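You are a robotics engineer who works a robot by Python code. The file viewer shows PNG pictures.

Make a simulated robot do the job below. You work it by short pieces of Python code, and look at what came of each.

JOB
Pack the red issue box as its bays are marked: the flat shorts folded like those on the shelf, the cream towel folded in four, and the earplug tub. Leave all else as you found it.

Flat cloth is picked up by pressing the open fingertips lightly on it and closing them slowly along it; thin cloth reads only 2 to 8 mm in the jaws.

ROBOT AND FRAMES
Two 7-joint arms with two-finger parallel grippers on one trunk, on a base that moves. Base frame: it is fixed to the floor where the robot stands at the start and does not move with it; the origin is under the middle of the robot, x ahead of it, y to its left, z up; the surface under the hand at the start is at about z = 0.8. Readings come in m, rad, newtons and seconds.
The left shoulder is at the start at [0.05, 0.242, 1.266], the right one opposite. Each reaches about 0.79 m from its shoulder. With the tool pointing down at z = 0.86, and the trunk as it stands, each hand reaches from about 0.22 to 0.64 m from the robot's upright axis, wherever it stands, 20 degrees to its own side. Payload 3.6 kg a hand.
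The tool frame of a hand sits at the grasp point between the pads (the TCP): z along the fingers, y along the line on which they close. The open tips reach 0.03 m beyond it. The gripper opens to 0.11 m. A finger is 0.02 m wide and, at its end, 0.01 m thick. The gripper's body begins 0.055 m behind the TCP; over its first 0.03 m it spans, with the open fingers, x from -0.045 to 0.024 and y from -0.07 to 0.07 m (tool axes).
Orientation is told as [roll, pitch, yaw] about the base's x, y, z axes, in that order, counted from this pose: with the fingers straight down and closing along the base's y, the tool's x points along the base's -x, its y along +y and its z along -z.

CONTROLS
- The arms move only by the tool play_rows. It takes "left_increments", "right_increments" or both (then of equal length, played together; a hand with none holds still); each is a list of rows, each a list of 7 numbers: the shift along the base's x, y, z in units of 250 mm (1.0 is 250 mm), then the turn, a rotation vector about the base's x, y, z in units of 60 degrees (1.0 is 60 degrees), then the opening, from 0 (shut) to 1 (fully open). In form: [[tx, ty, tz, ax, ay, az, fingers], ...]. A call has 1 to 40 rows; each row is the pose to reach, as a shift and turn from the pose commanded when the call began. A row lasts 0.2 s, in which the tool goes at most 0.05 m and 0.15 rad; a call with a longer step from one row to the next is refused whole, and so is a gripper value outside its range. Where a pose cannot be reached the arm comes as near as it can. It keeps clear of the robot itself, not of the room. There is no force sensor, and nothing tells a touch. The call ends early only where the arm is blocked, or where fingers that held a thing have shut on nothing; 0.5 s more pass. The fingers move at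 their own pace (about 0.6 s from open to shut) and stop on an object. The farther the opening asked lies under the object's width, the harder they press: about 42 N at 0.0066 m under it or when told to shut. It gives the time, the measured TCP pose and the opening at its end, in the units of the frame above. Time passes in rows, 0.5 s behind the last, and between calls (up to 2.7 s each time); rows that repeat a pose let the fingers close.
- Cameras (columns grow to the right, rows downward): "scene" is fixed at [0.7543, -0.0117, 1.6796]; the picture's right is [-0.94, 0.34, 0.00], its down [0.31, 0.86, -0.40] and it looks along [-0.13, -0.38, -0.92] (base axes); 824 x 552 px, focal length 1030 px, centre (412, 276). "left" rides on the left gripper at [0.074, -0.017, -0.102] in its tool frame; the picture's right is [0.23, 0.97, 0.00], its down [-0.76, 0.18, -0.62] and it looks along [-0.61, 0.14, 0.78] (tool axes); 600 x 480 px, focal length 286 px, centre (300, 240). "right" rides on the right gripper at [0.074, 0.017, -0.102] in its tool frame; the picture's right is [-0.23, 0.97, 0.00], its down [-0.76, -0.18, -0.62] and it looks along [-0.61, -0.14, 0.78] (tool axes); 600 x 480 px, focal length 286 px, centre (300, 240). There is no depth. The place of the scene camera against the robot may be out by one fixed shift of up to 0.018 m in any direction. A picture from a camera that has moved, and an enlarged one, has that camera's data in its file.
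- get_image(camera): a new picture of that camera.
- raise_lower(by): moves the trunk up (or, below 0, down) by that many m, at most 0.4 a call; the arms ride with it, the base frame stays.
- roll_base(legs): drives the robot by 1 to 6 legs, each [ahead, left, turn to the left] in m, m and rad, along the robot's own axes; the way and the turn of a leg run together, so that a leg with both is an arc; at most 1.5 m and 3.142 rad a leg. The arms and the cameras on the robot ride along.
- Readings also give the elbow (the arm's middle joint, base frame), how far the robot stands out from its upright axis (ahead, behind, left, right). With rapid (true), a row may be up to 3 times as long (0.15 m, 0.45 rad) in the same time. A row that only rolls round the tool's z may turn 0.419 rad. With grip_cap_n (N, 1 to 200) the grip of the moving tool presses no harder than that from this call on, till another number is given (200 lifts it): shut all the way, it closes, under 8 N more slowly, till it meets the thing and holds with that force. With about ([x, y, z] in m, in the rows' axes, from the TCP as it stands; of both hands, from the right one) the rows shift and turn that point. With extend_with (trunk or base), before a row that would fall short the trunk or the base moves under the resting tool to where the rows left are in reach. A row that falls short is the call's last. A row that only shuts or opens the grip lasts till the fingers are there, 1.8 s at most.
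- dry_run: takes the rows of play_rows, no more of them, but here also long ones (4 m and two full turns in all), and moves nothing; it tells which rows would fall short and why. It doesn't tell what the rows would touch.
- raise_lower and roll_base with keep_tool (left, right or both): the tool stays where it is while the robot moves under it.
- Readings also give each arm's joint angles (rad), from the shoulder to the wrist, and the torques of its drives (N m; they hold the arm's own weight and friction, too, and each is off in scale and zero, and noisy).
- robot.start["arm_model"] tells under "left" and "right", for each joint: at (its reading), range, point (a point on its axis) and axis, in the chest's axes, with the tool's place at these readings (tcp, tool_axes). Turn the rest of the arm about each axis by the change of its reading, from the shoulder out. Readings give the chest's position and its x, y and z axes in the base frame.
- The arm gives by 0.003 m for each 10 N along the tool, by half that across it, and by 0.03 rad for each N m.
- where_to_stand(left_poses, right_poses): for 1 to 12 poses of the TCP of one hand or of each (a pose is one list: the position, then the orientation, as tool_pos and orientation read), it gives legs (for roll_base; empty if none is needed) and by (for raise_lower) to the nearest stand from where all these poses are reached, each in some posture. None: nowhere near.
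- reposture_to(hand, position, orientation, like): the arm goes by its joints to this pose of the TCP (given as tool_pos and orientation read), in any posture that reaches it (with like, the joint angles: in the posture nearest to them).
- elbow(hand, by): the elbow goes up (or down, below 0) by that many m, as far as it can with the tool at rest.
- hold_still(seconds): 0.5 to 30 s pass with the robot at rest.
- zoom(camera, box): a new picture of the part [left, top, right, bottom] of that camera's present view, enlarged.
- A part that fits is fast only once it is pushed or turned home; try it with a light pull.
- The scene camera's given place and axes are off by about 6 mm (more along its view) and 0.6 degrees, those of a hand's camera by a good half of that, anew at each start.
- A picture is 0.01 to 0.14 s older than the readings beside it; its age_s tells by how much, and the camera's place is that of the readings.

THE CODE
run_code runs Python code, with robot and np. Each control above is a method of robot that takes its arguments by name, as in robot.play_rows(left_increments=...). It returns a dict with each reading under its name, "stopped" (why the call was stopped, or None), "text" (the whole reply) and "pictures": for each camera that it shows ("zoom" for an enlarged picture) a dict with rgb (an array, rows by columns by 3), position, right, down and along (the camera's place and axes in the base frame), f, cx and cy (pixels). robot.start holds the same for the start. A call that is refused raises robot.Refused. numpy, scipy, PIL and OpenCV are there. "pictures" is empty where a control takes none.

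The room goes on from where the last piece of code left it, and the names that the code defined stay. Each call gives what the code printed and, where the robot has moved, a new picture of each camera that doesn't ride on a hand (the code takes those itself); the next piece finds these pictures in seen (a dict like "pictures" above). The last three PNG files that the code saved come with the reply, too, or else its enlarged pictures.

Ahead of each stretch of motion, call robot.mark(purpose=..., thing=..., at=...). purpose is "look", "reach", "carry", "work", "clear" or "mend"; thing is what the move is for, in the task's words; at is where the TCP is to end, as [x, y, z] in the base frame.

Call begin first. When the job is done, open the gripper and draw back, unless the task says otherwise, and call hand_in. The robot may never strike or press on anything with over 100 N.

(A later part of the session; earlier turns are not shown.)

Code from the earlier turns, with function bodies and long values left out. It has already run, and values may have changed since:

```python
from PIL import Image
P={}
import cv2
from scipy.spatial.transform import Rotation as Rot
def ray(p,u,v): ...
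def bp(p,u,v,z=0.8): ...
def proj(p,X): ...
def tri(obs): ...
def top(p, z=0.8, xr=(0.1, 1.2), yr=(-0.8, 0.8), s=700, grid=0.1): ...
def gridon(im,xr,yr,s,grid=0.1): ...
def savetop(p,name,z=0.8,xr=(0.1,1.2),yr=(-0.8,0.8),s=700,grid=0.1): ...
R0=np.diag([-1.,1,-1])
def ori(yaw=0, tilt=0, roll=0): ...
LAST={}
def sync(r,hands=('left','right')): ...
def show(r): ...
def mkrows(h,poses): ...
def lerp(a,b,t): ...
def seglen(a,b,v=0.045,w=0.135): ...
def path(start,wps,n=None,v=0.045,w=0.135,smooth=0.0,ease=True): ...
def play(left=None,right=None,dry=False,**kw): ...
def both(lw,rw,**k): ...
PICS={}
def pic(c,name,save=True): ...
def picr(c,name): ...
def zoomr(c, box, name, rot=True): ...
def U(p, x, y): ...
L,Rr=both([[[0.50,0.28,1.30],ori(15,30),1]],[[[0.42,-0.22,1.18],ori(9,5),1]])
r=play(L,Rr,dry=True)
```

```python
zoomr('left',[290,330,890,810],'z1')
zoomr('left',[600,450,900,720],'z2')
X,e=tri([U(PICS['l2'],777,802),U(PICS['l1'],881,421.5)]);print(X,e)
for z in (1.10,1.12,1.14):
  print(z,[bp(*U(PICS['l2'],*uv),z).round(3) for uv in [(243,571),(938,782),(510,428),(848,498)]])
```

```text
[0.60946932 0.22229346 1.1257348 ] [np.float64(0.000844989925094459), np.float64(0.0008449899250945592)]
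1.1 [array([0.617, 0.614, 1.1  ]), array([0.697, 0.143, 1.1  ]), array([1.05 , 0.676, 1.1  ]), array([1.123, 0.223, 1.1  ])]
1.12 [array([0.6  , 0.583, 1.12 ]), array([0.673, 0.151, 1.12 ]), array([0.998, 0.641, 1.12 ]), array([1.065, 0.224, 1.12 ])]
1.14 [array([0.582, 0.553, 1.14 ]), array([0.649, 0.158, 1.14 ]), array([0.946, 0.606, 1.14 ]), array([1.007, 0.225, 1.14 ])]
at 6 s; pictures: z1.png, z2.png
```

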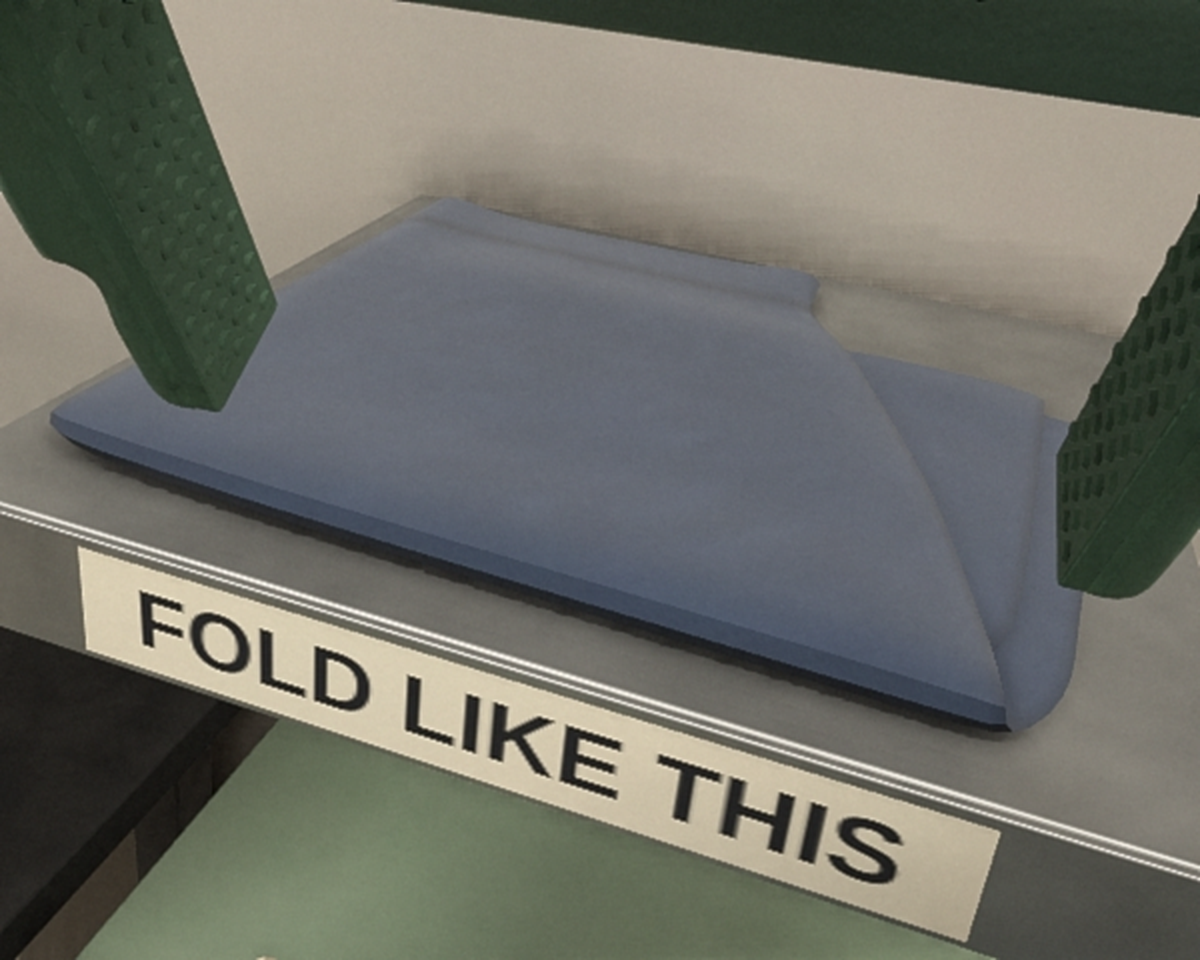

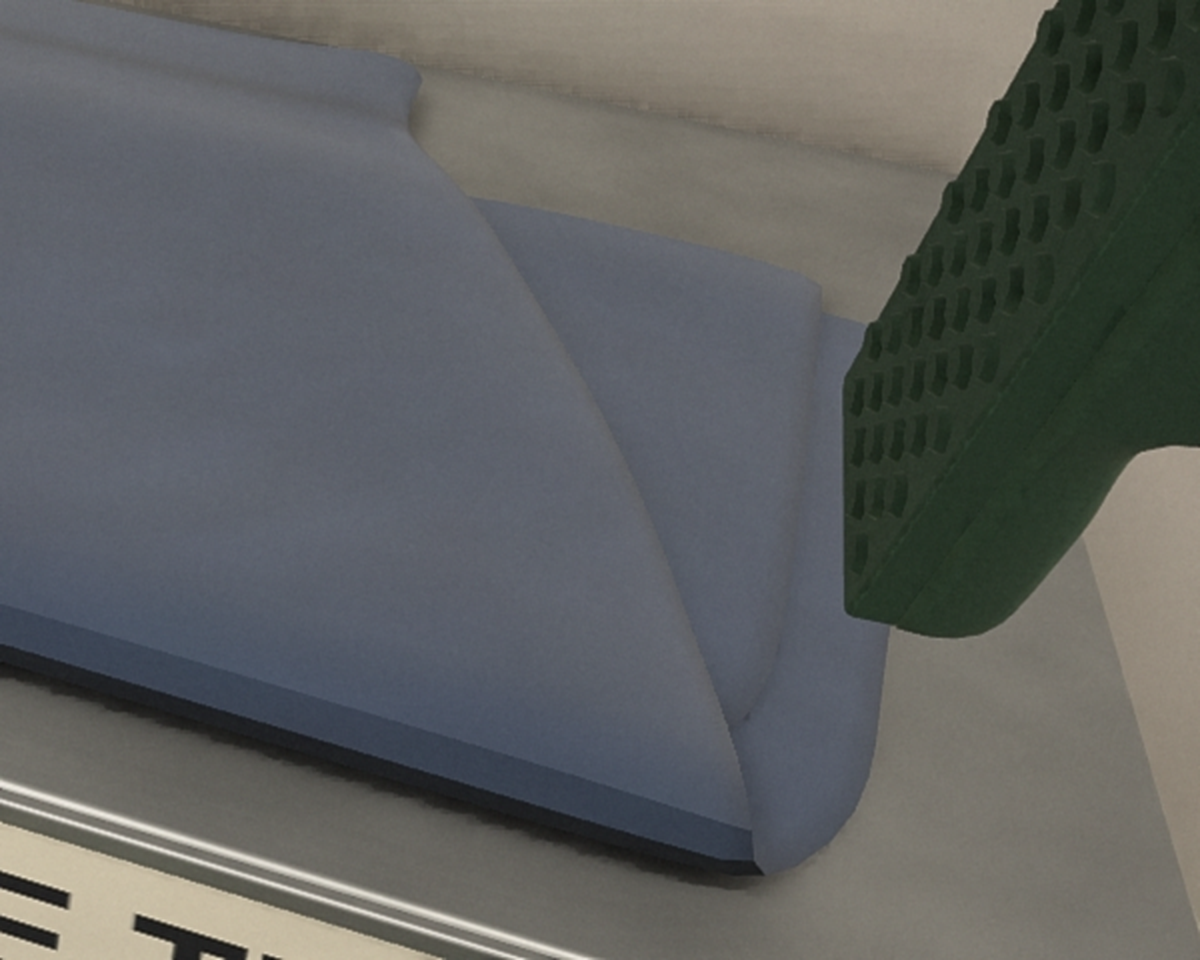

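```python
# wall-plane direction of table
th=np.radians(9.3); ex=np.array([np.cos(th),np.sin(th),0]); ey=np.array([-np.sin(th),np.cos(th),0])
def onplane(p,u,v,X0,n):
    d=ray(p,u,v);o=np.array(p['position']);return o+d*((X0-o)@n)/(d@n)
for uv in [(790,744),(777,802),(330,604),(332,657),(243,571),(938,782),(913,848),(258,632)]:
    print(uv,onplane(*U(PICS['l2'],*uv),X,ex).round(3))
savetop(PICS['l2'],'t.png',z=1.185,xr=(0.5,1.0),yr=(0.1,0.6),s=1800,grid=0.05)
savetop(PICS['r2'],'t2.png',z=0.805,xr=(0.2,1.1),yr=(-0.9,0.4),s=900)
```

```text
(790, 744) [0.609 0.224 1.161]
(777, 802) [0.61  0.222 1.127]
(330, 604) [0.57  0.461 1.159]
(332, 657) [0.57  0.462 1.123]
(243, 571) [0.561 0.518 1.163]
(938, 782) [0.619 0.166 1.165]
(913, 848) [0.619 0.165 1.126]
(258, 632) [0.562 0.513 1.123]
at 6 s; pictures: t.png, t2.png
```

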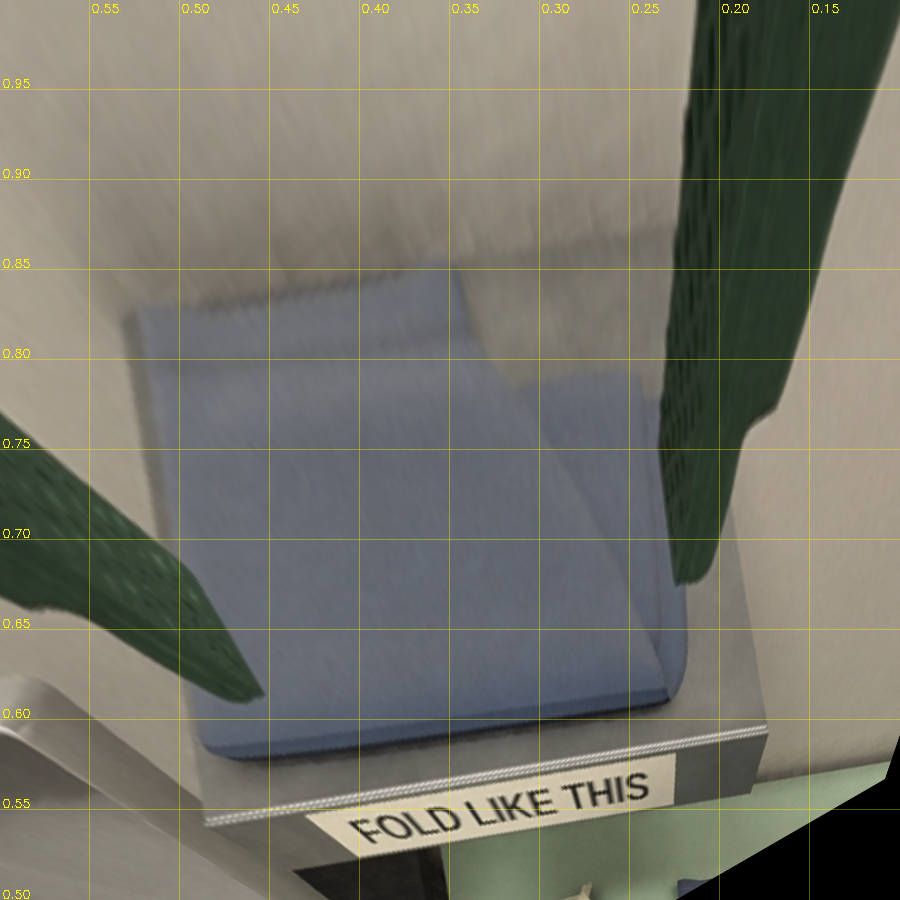

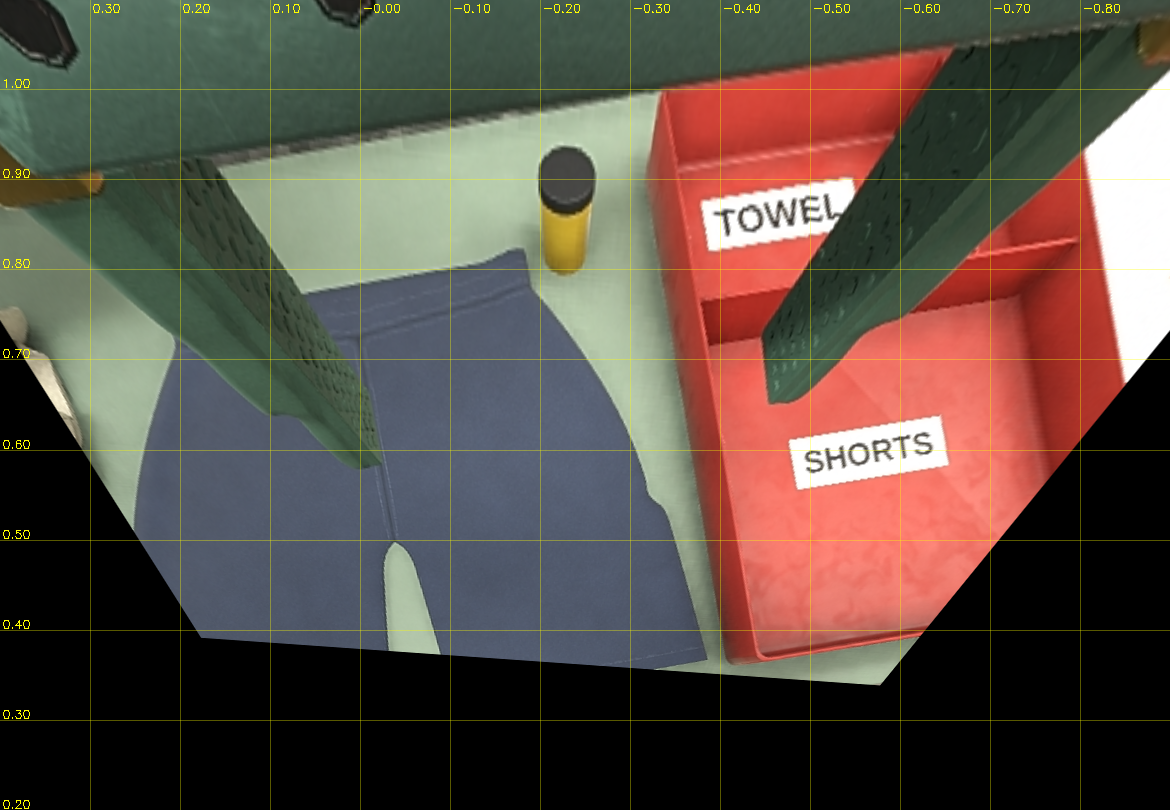

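```python
PICS['l0']=P['left'];PICS['r0']=P['right'];PICS['s0']=P['scene']
l0,r0,s0,l1,r1,l2,r2=[PICS[k] for k in ['l0','r0','s0','l1','r1','l2','r2']]
def T(name,obs):
    X,e=tri(obs);print(name,X.round(4),np.round(e,4),'uv',round(X@ex,3),round(X@ey,3));return X
T('crotch',[(l0,236.5,173.5),U(r2,373,758)])
T('R hem out',[(s0,667,185),(r0,291,50),U(r2,875,929)])
T('R notch',[(s0,509,301),(r0,372,201),U(r2,716,667)])
T('R waist',[(s0,262,545),U(r2,552,457)])
T('R waist low',[(s0,306,521),U(r2,559,482)])
T('L waist low',[(l0,354,306),U(l1,845,647),U(r2,180,548)])
T('L waist',[U(l1,868,621),U(l2,751,924)])
T('seam/waist',[(l0,246,293),U(l1,1077,815),U(r2,377,535)])
T('L notch',[(l0,474,173),U(l1,612,806)])
T('tub top',[(s0,230.5,478),U(r2,588,409)])
T('label S1',[(s0,441,153),U(r2,868,592)])
T('label S2',[(s0,394,176),U(r2,868,592)])
T('label S3',[(s0,441,153),U(r2,904,645)])
T('label S4',[(s0,362,25),U(r2,1069,604),U(r1,535,738)])
T('box near-left rim',[(s0,672,122),U(r2,968,918),(r0,258,58)])
T('box div-left rim',[(s0,318,294),U(r2,729,483)])
T('box div-mid rim',[(s0,191,57),U(r1,337,683)])
T('towel corner',[(l0,444,235),U(l1,650,716)])
```

```text
crotch [ 0.4998 -0.0414  0.8196] [0.0073 0.0073] uv 0.487 -0.122
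R hem out [ 0.3664 -0.3799  0.8136] [0.0033 0.0015 0.002 ] uv 0.3 -0.434
R notch [ 0.5502 -0.3185  0.8078] [0.0007 0.0013 0.0018] uv 0.491 -0.403
R waist [ 0.825  -0.1835  0.8028] [0.0013 0.0013] uv 0.784 -0.314
R waist low [ 0.7847 -0.1907  0.8014] [0.001 0.001] uv 0.744 -0.315
L waist low [0.7215 0.195  0.8141] [0.0059 0.0057 0.0063] uv 0.744 0.076
L waist [0.7851 0.2013 0.7943] [0.0025 0.0025] uv 0.807 0.072
seam/waist [7.277e-01 1.000e-04 8.123e-01] [0.0053 0.0072 0.0094] uv 0.718 -0.118
L notch [0.4582 0.2459 0.8133] [0.014 0.014] uv 0.492 0.169
tub top [ 0.8286 -0.2288  0.8692] [0.0011 0.0011] uv 0.781 -0.36
label S1 [ 0.5715 -0.4433  0.8759] [0.0044 0.0044] uv 0.492 -0.53
label S2 [ 0.6078 -0.4738  0.8124] [0.0002 0.0002] uv 0.523 -0.566
label S3 [ 0.5554 -0.4854  0.8083] [0.0005 0.0005] uv 0.47 -0.569
label S4 [ 0.5814 -0.6439  0.8173] [0.0039 0.003  0.0041] uv 0.47 -0.729
box near-left rim [ 0.363  -0.4054  0.8829] [0.0017 0.0029 0.0025] uv 0.293 -0.459
box div-left rim [ 0.7155 -0.3621  0.8565] [0.0005 0.0005] uv 0.648 -0.473
box div-mid rim [ 0.755  -0.6143  0.8806] [0.0054 0.0054] uv 0.646 -0.728
towel corner [0.5528 0.279  0.7905] [0.0005 0.0005] uv 0.591 0.186
at 6 s; pictures: none, as the robot has not moved
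```

```python
z1=zoomr('left',[290,330,890,810],'zm')
def uv(X): return np.array([X@ex,X@ey,X[2]]).round(3)
def W(u,v,z): return u*ex+v*ey+np.array([0,0,z])
for n,xy in dict(wl=(450,197),wr=(817,277),wrl=(812,315),hemU=(1043,400),hemU2=(853,352),hemL=(1050,420),fl=(50,415),fr=(1005,705),frb=(1010,730),ridge=(430,222),ridge2=(800,318),legL=(1075,650),shelfback=(820,285),shelfback2=(425,196)).items():
    print(n,[uv(bp(*U(z1,*xy),z)) for z in (1.165,1.175,1.185,1.195)])
def pose(p,r): return list(map(float,p))+list(map(float,r.as_euler('xyz')))
for tl in (0,20,35):
    r=robot.where_to_stand(left_poses=[pose(W(0.75,0.04,0.83),ori(9,tl)),pose(W(0.75,-0.28,0.83),ori(9,tl))],right_poses=[pose(W(0.34,0.15,0.83),ori(45,0)),pose(W(0.34,-0.39,0.83),ori(9,0))]);print(tl,r['text'])
```

```text
wl [array([0.962, 0.407, 1.165]), array([0.933, 0.394, 1.175]), array([0.904, 0.381, 1.185]), array([0.876, 0.368, 1.195])]
wr [array([0.955, 0.209, 1.165]), array([0.927, 0.207, 1.175]), array([0.899, 0.205, 1.185]), array([0.87 , 0.202, 1.195])]
wrl [array([0.904, 0.204, 1.165]), array([0.879, 0.202, 1.175]), array([0.853, 0.2  , 1.185]), array([0.828, 0.198, 1.195])]
hemU [array([0.867, 0.107, 1.165]), array([0.843, 0.11 , 1.175]), array([0.82 , 0.113, 1.185]), array([0.796, 0.116, 1.195])]
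hemU2 [array([0.873, 0.182, 1.165]), array([0.849, 0.182, 1.175]), array([0.825, 0.181, 1.185]), array([0.801, 0.18 , 1.195])]
hemL [array([0.85 , 0.105, 1.165]), array([0.827, 0.108, 1.175]), array([0.804, 0.111, 1.185]), array([0.782, 0.115, 1.195])]
fl [array([0.683, 0.412, 1.165]), array([0.669, 0.399, 1.175]), array([0.655, 0.386, 1.185]), array([0.642, 0.373, 1.195])]
fr [array([0.674, 0.122, 1.165]), array([0.661, 0.124, 1.175]), array([0.648, 0.127, 1.185]), array([0.635, 0.129, 1.195])]
frb [array([0.666, 0.121, 1.165]), array([0.653, 0.123, 1.175]), array([0.64 , 0.126, 1.185]), array([0.627, 0.128, 1.195])]
ridge [array([0.919, 0.397, 1.165]), array([0.892, 0.385, 1.175]), array([0.866, 0.373, 1.185]), array([0.84 , 0.36 , 1.195])]
ridge2 [array([0.898, 0.209, 1.165]), array([0.873, 0.206, 1.175]), array([0.847, 0.204, 1.185]), array([0.822, 0.202, 1.195])]
legL [array([0.705, 0.104, 1.165]), array([0.69 , 0.107, 1.175]), array([0.675, 0.111, 1.185]), array([0.661, 0.114, 1.195])]
shelfback [array([0.945, 0.206, 1.165]), array([0.917, 0.204, 1.175]), array([0.889, 0.202, 1.185]), array([0.862, 0.2  , 1.195])]
shelfback2 [array([0.955, 0.418, 1.165]), array([0.927, 0.405, 1.175]), array([0.898, 0.391, 1.185]), array([0.87 , 0.377, 1.195])]
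0 legs: None
by: None
20 legs: None
by: None
35 legs: None
by: None
at 6 s; pictures: scene, zm.png
```

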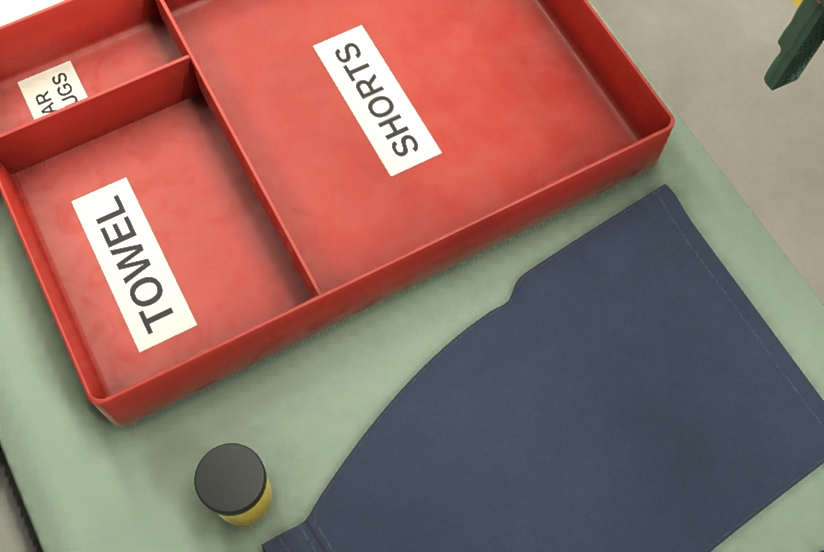

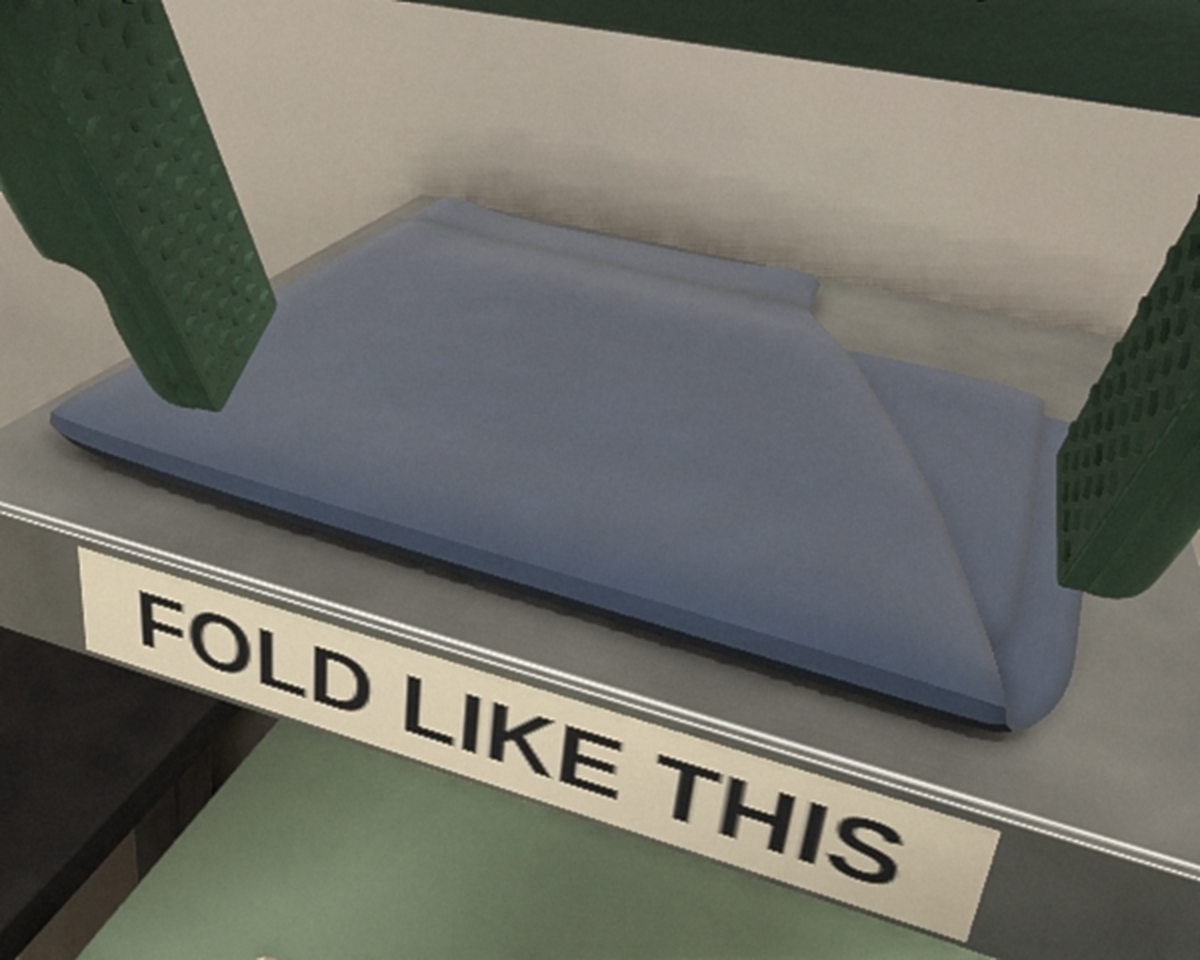

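```python
def wts(l=None,r=None):
    k={}
    if l:k['left_poses']=[pose(*x) for x in l]
    if r:k['right_poses']=[pose(*x) for x in r]
    o=robot.where_to_stand(**k); return o['text'].replace('\n',' ')
for u in (0.6,0.66,0.70,0.75):
  for tl in (0,20,35):
    print(u,tl,wts(l=[(W(u,0.04,0.83),ori(9,tl))]),'|',wts(r=[(W(u,-0.29,0.83),ori(9,tl))]))
r=play([[W(0.75,0.04,0.83),ori(9,20),1]],dry=True)
r=play([[W(0.75,0.04,0.83),ori(9,0),1]],dry=True)
r=play(None,[[W(0.75,-0.29,0.83),ori(9,0),1]],dry=True)
r=play(None,[[W(0.34,0.16,0.83),ori(45,0),1]],dry=True)
```

```text
0.6 0 legs: [] by: -0.2 | legs: [] by: -0.3
0.6 20 legs: [] by: -0.1 | legs: [] by: -0.2
0.6 35 legs: [] by: -0.1 | legs: [] by: -0.2
0.66 0 legs: [[0.15, 0.0, 0.0]] by: -0.1 | legs: [[0.15, 0.0, 0.0], [0.0, 0.0, 0.262]] by: -0.1
0.66 20 legs: [] by: -0.2 | legs: [] by: -0.3
0.66 35 legs: [] by: -0.2 | legs: [] by: -0.2
0.7 0 legs: [[0.15, -0.075, 0.0]] by: -0.1 | legs: [[0.15, 0.0, 0.0], [0.0, 0.0, 0.262]] by: -0.1
0.7 20 legs: [] by: -0.3 | legs: [[0.15, 0.0, 0.0]] by: -0.1
0.7 35 legs: [] by: -0.2 | legs: [] by: -0.3
0.75 0 legs: [[0.15, 0.0, 0.0], [0.0, 0.0, -0.262]] by: -0.1 | legs: [[0.15, 0.0, 0.0], [0.0, 0.0, 0.524]] by: -0.1
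0.75 20 legs: [[0.15, 0.0, 0.0]] by: -0.1 | legs: [[0.15, 0.0, 0.0], [0.0, 0.0, 0.262]] by: -0.1
0.75 35 legs: [] by: -0.3 | legs: [[0.15, 0.075, 0.0]] by: -0.1
left hand would fall short: row 1 (row 1: the arm is stretched; short by 0.095 m and 0.035 rad; the last pose is in reach with the trunk moved by -0.25 m; with extend_with the robot looks for a place from which the rows are in reach)
left hand would fall short: row 1 (row 1: the arm is stretched; short by 0.152 m and 0.14 rad; the last pose is in reach with the trunk moved by -0.25 m; with extend_with the robot looks for a place from which the rows are in reach)
right hand would fall short: row 1 (row 1: the arm is stretched; short by 0.194 m and 0.035 rad; no clear posture reaches the last pose from here; it does with the base 0.1 m ahead and 0.0 to the left and the trunk moved by -0.3; with extend_with the robot looks for a place from which the rows are in reach)
right hand would fall short: row 1 (row 1: the arm would meet the robot's body; short by 0.048 m and 0.052 rad; no clear posture reaches the last pose from here; it does with the base 0.071 m ahead and 0.071 to the left; it does with the tool turned by [0.262, 0.0, 0.0] rad about the base axes; with extend_with the robot looks for a place from which the rows are in reach)
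at 6 s; pictures: scene
```

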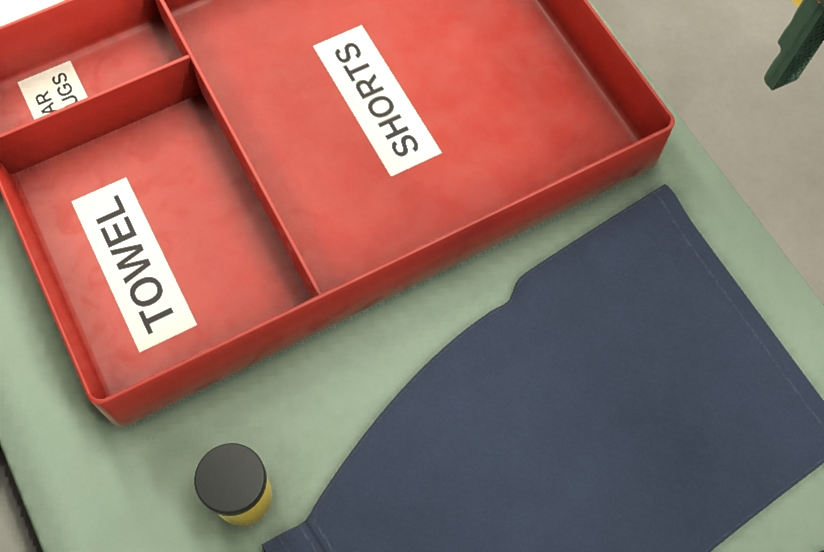

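```python
L,Rr=both([[[0.40,0.30,1.27],ori(-20,15),1],[[0.33,0.33,1.12],ori(-81,0),1]],[[[0.17,-0.48,1.05],ori(90,5),1]],smooth=2)
print(len(L))
r=play(L,Rr,dry=True)
if 'every row' in r['text']:
    robot.mark(purpose='look',thing='the room for the base at the table, and the flat shorts',at=[0.17,-0.48,1.05])
    r=play(L,Rr); print(r['stands out'])
    picr('left','l3');picr('right','r3')
```

```text
16
every row is in reach
stopped: None clock 9.2
  left [0.3299, 0.3302, 1.1202] [  0.1   0.  -81. ] w 0.1101 cmd [0.33 0.33 1.12] elb [0.1361, 0.5431, 1.278] q [1.792, 1.386, -1.548, 2.313, 2.384, -2.053, 0.209]
  right [0.1694, -0.4797, 1.0499] [-0.1 -5.  90.1] w 0.1101 cmd [ 0.17 -0.48  1.05] elb [-0.1039, -0.5051, 1.3359] q [1.244, 2.234, -1.48, 2.365, 2.084, -1.44, -1.049]
  base [-0.003, 0.0009, -0.002] chest [0.0306, -0.0001, 1.2674] [-0.381, 0.382]
[0.4, 0.27, 0.61, 0.59]
at 9 s; pictures: scene, l3.png, r3.png
```

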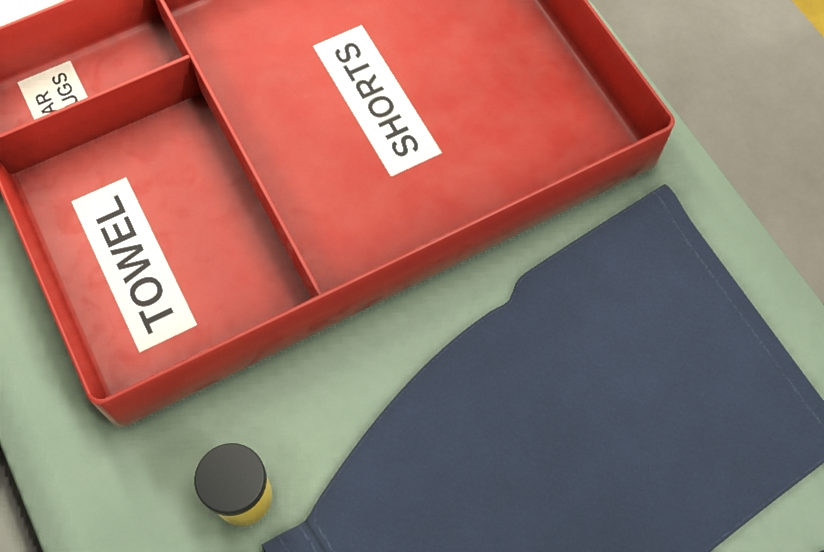

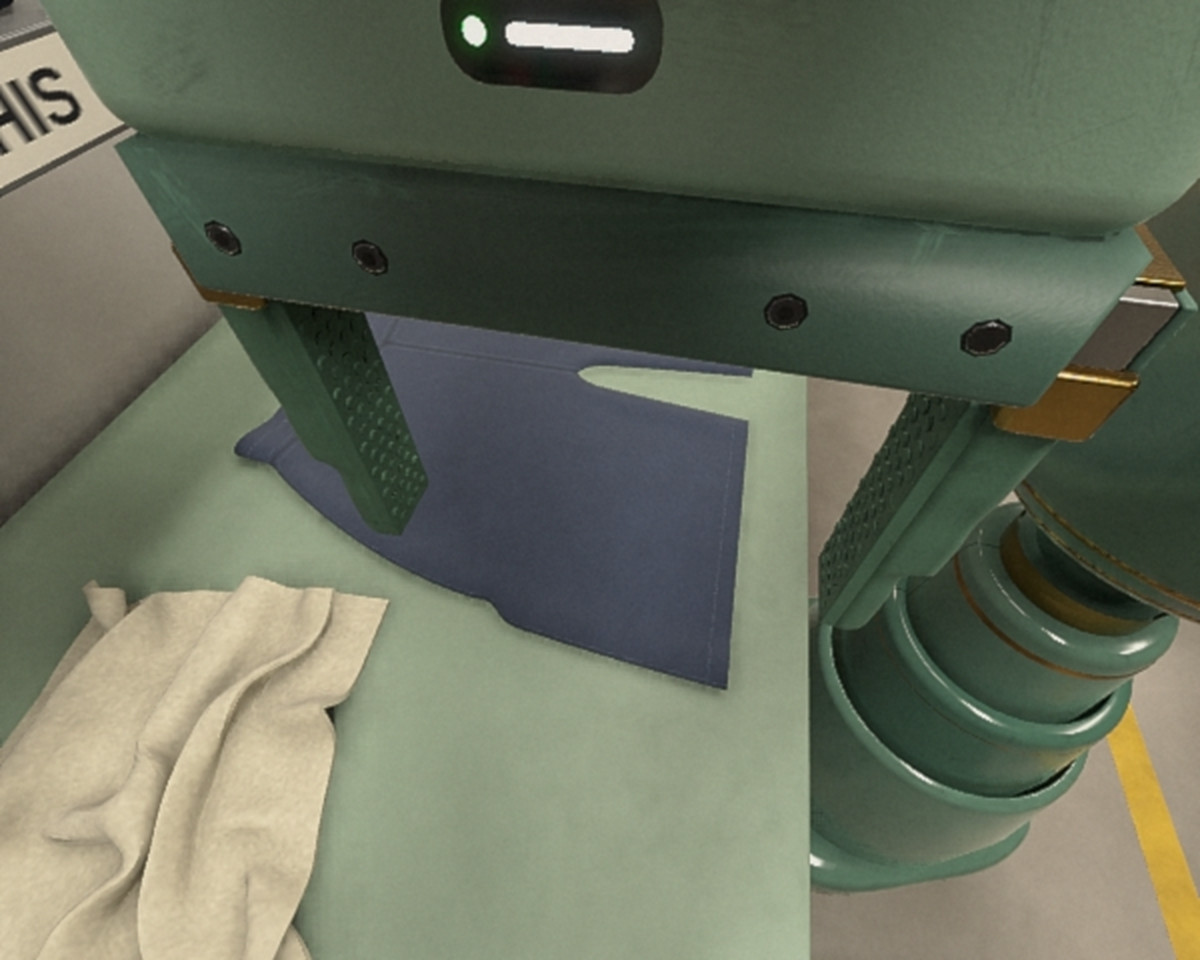

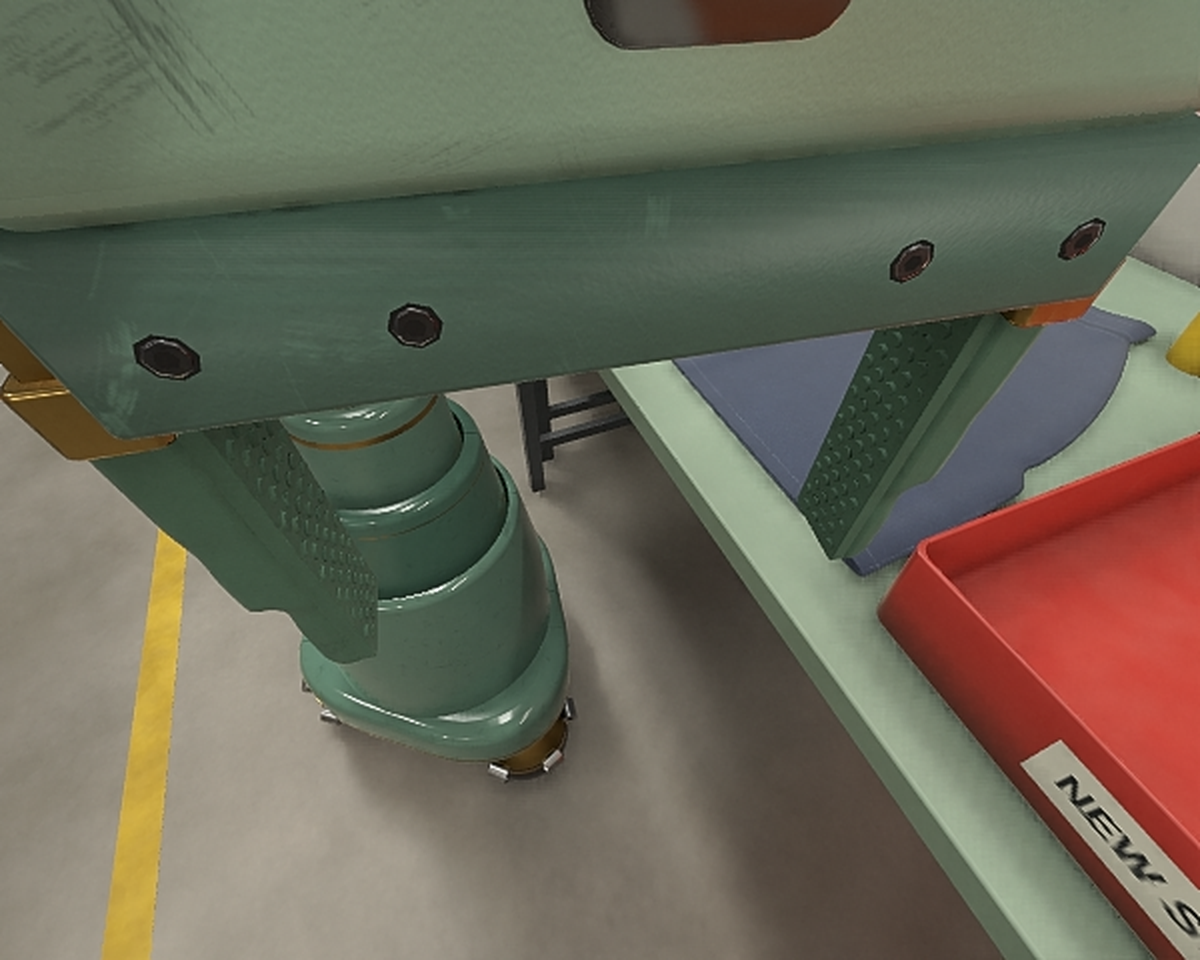

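```python
l3,r3=PICS['l3'],PICS['r3']
from scipy.optimize import least_squares
def fitcirc(obs):
    def f(x): return [np.hypot(*(bp(*o,x[0])[:2]-[x[2],0]))-x[1] for o in obs]+[0.02*x[2]]
    s=least_squares(f,[0.7,0.13,0]); return s.x.round(3),np.abs(s.fun).max().round(4)
print('top stage',fitcirc([U(l3,*q) for q in [(957,557),(975,610),(1030,655),(1100,679),(1140,672)]]+[U(r3,*q) for q in [(292,437),(350,447),(400,433),(435,405)]]))
print('2nd',fitcirc([U(l3,*q) for q in [(887,600),(930,680),(1000,733),(1070,745),(1125,715)]]+[U(r3,*q) for q in [(340,527),(400,520),(450,490),(478,445)]]))
print('3rd',fitcirc([U(l3,*q) for q in [(822,640),(850,730),(920,790),(1000,808),(1070,785)]]+[U(r3,*q) for q in [(380,610),(440,598),(490,560),(517,500)]]))
print('table edge',[uv(bp(*U(l3,*q),0.8)) for q in [(806,380),(809,950)]],[uv(bp(*U(r3,*q),0.8)) for q in [(612,372),(1035,950)]])
print('leg',uv(bp(*U(r3,537,490),0)))
zoomr('left',[470,520,770,760],'z1');zoomr('left',[210,370,410,530],'z2');zoomr('right',[820,400,1100,624],'z3')
```

```text
top stage (array([0.75 , 0.092, 0.004]), np.float64(0.006))
2nd (array([ 0.655,  0.118, -0.001]), np.float64(0.0069))
3rd (array([0.535, 0.152, 0.001]), np.float64(0.0113))
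table edge [array([ 0.249, -0.167,  0.8  ]), array([0.245, 0.326, 0.8  ])] [array([ 0.245, -0.141,  0.8  ]), array([ 0.248, -0.631,  0.8  ])]
leg [0.279 0.464 0.   ]
at 9 s; pictures: z1.png, z2.png, z3.png
```

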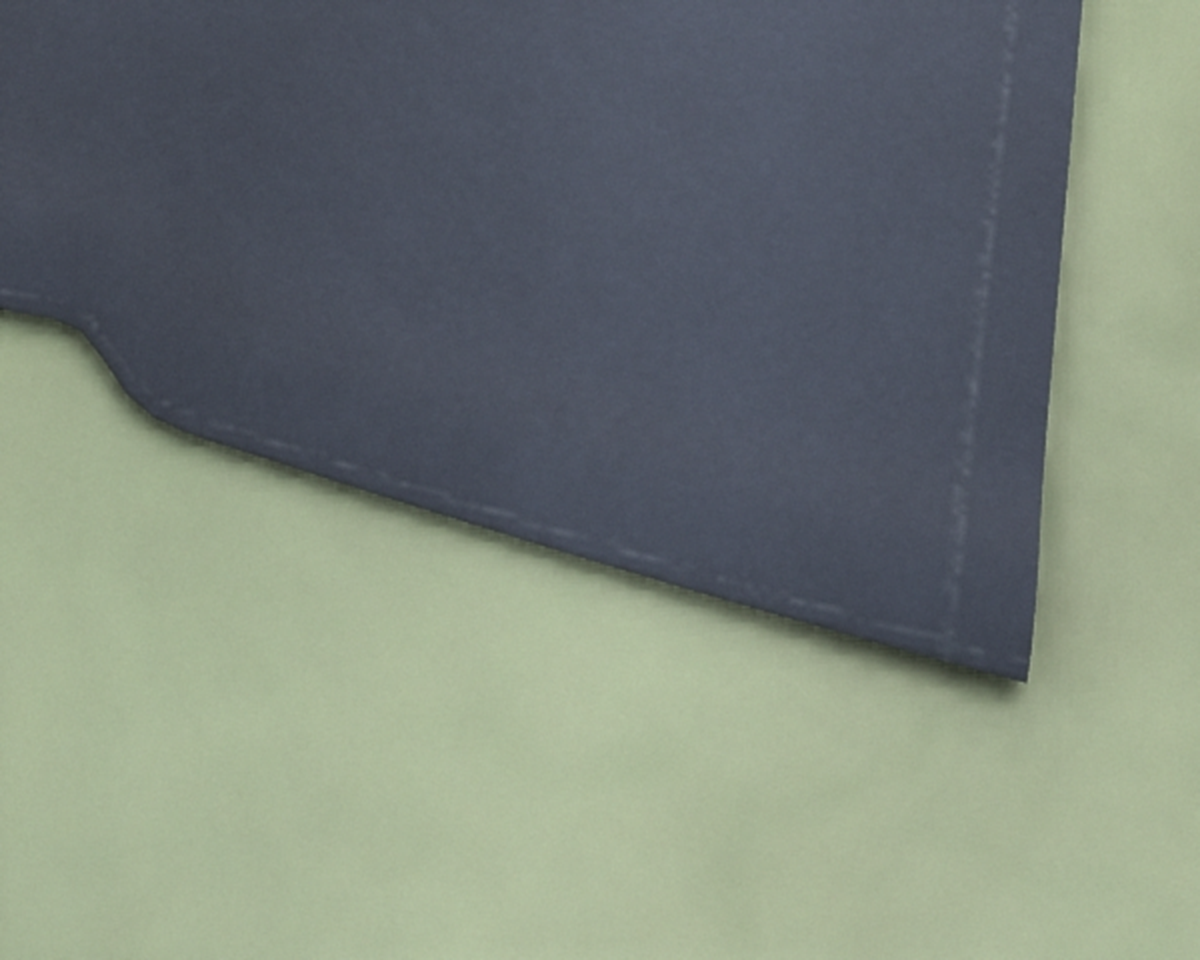

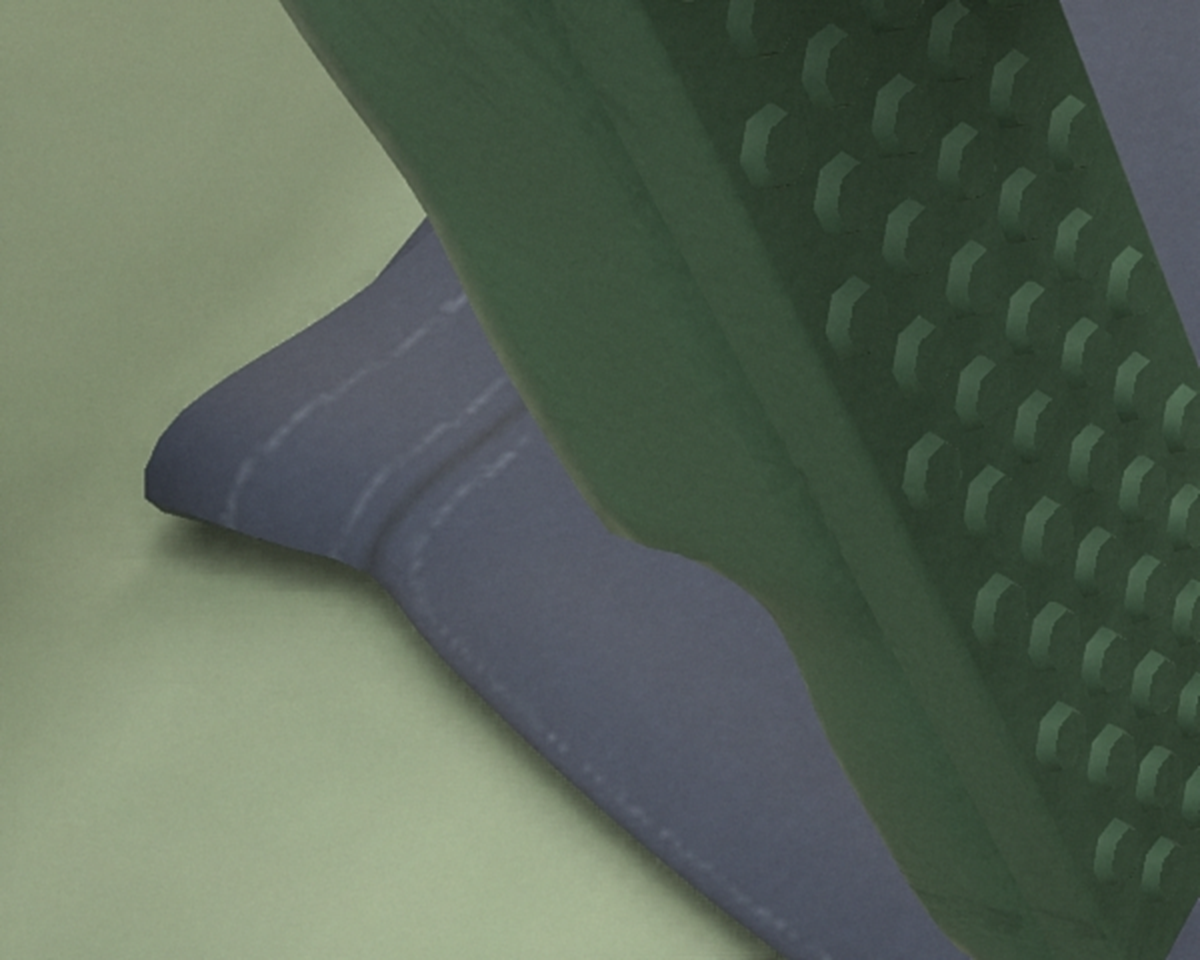

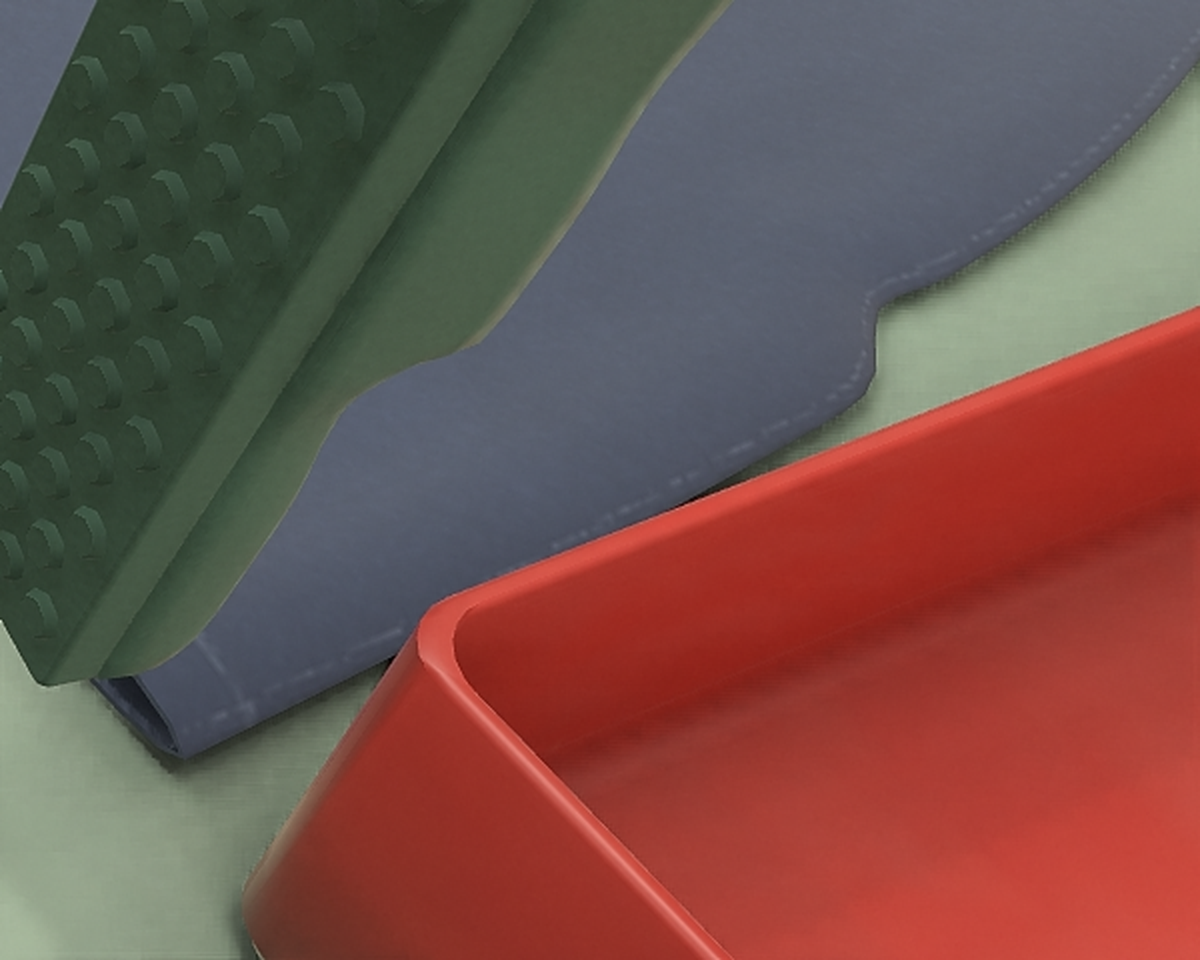

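```python
def toolR(r,h): return Rot.from_euler('xyz',r[h+'_orientation']).as_matrix()@R0
def tipsoverlay(h,name,boxes):
    ims=[]
    for b in boxes:
        p=zoomr(h,b,'tmp'); im=np.array(Image.open('tmp.png'))
        Rm=toolR(LAST,h);t=np.array(LAST[h+'_tool_pos']);w=LAST[h+'_gripper_width']/2
        for sy in (-1,1):
            for sx in (-1,1):
                for zz,dy in ((0.03,0),(0.03,0.01),(0.01,0)):
                    q,_=proj(p,t+Rm@np.array([sx*0.01,sy*(w+dy),zz])); H,Wd=p['rgb'].shape[:2]
                    cv2.circle(im,(int((Wd-q[0])*2),int((H-q[1])*2)),6,(255,0,0) if dy==0 else (255,255,0),-1)
        ims.append(cv2.resize(im,(750,600)))
    Image.fromarray(np.hstack(ims)).save(name)
tipsoverlay('left','a.png',[[290,400,490,560],[770,500,970,660]])
tipsoverlay('right','b.png',[[240,530,440,690],[740,420,940,580]])
print('chest ring',fitcirc([U(l3,*q) for q in [(1016,490),(1050,535),(1100,572),(1150,600),(1199,620)]]))
for z in (0.86,0.9,0.94): print(z,[bp(*U(l3,*q),z).round(3) for q in [(1016,490),(1050,535),(1100,572),(1150,600),(1199,620)]])
```

```text
chest ring (array([0.644, 0.185, 0.001]), np.float64(0.0315))
0.86 [array([0.1  , 0.019, 0.86 ]), array([0.078, 0.056, 0.86 ]), array([0.047, 0.077, 0.86 ]), array([0.018, 0.089, 0.86 ]), array([-0.01 ,  0.093,  0.86 ])]
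0.9 [array([0.122, 0.061, 0.9  ]), array([0.103, 0.094, 0.9  ]), array([0.075, 0.113, 0.9  ]), array([0.049, 0.123, 0.9  ]), array([0.024, 0.127, 0.9  ])]
0.94 [array([0.144, 0.103, 0.94 ]), array([0.127, 0.132, 0.94 ]), array([0.103, 0.148, 0.94 ]), array([0.081, 0.158, 0.94 ]), array([0.059, 0.161, 0.94 ])]
at 9 s; pictures: a.png, tmp.png, b.png
```

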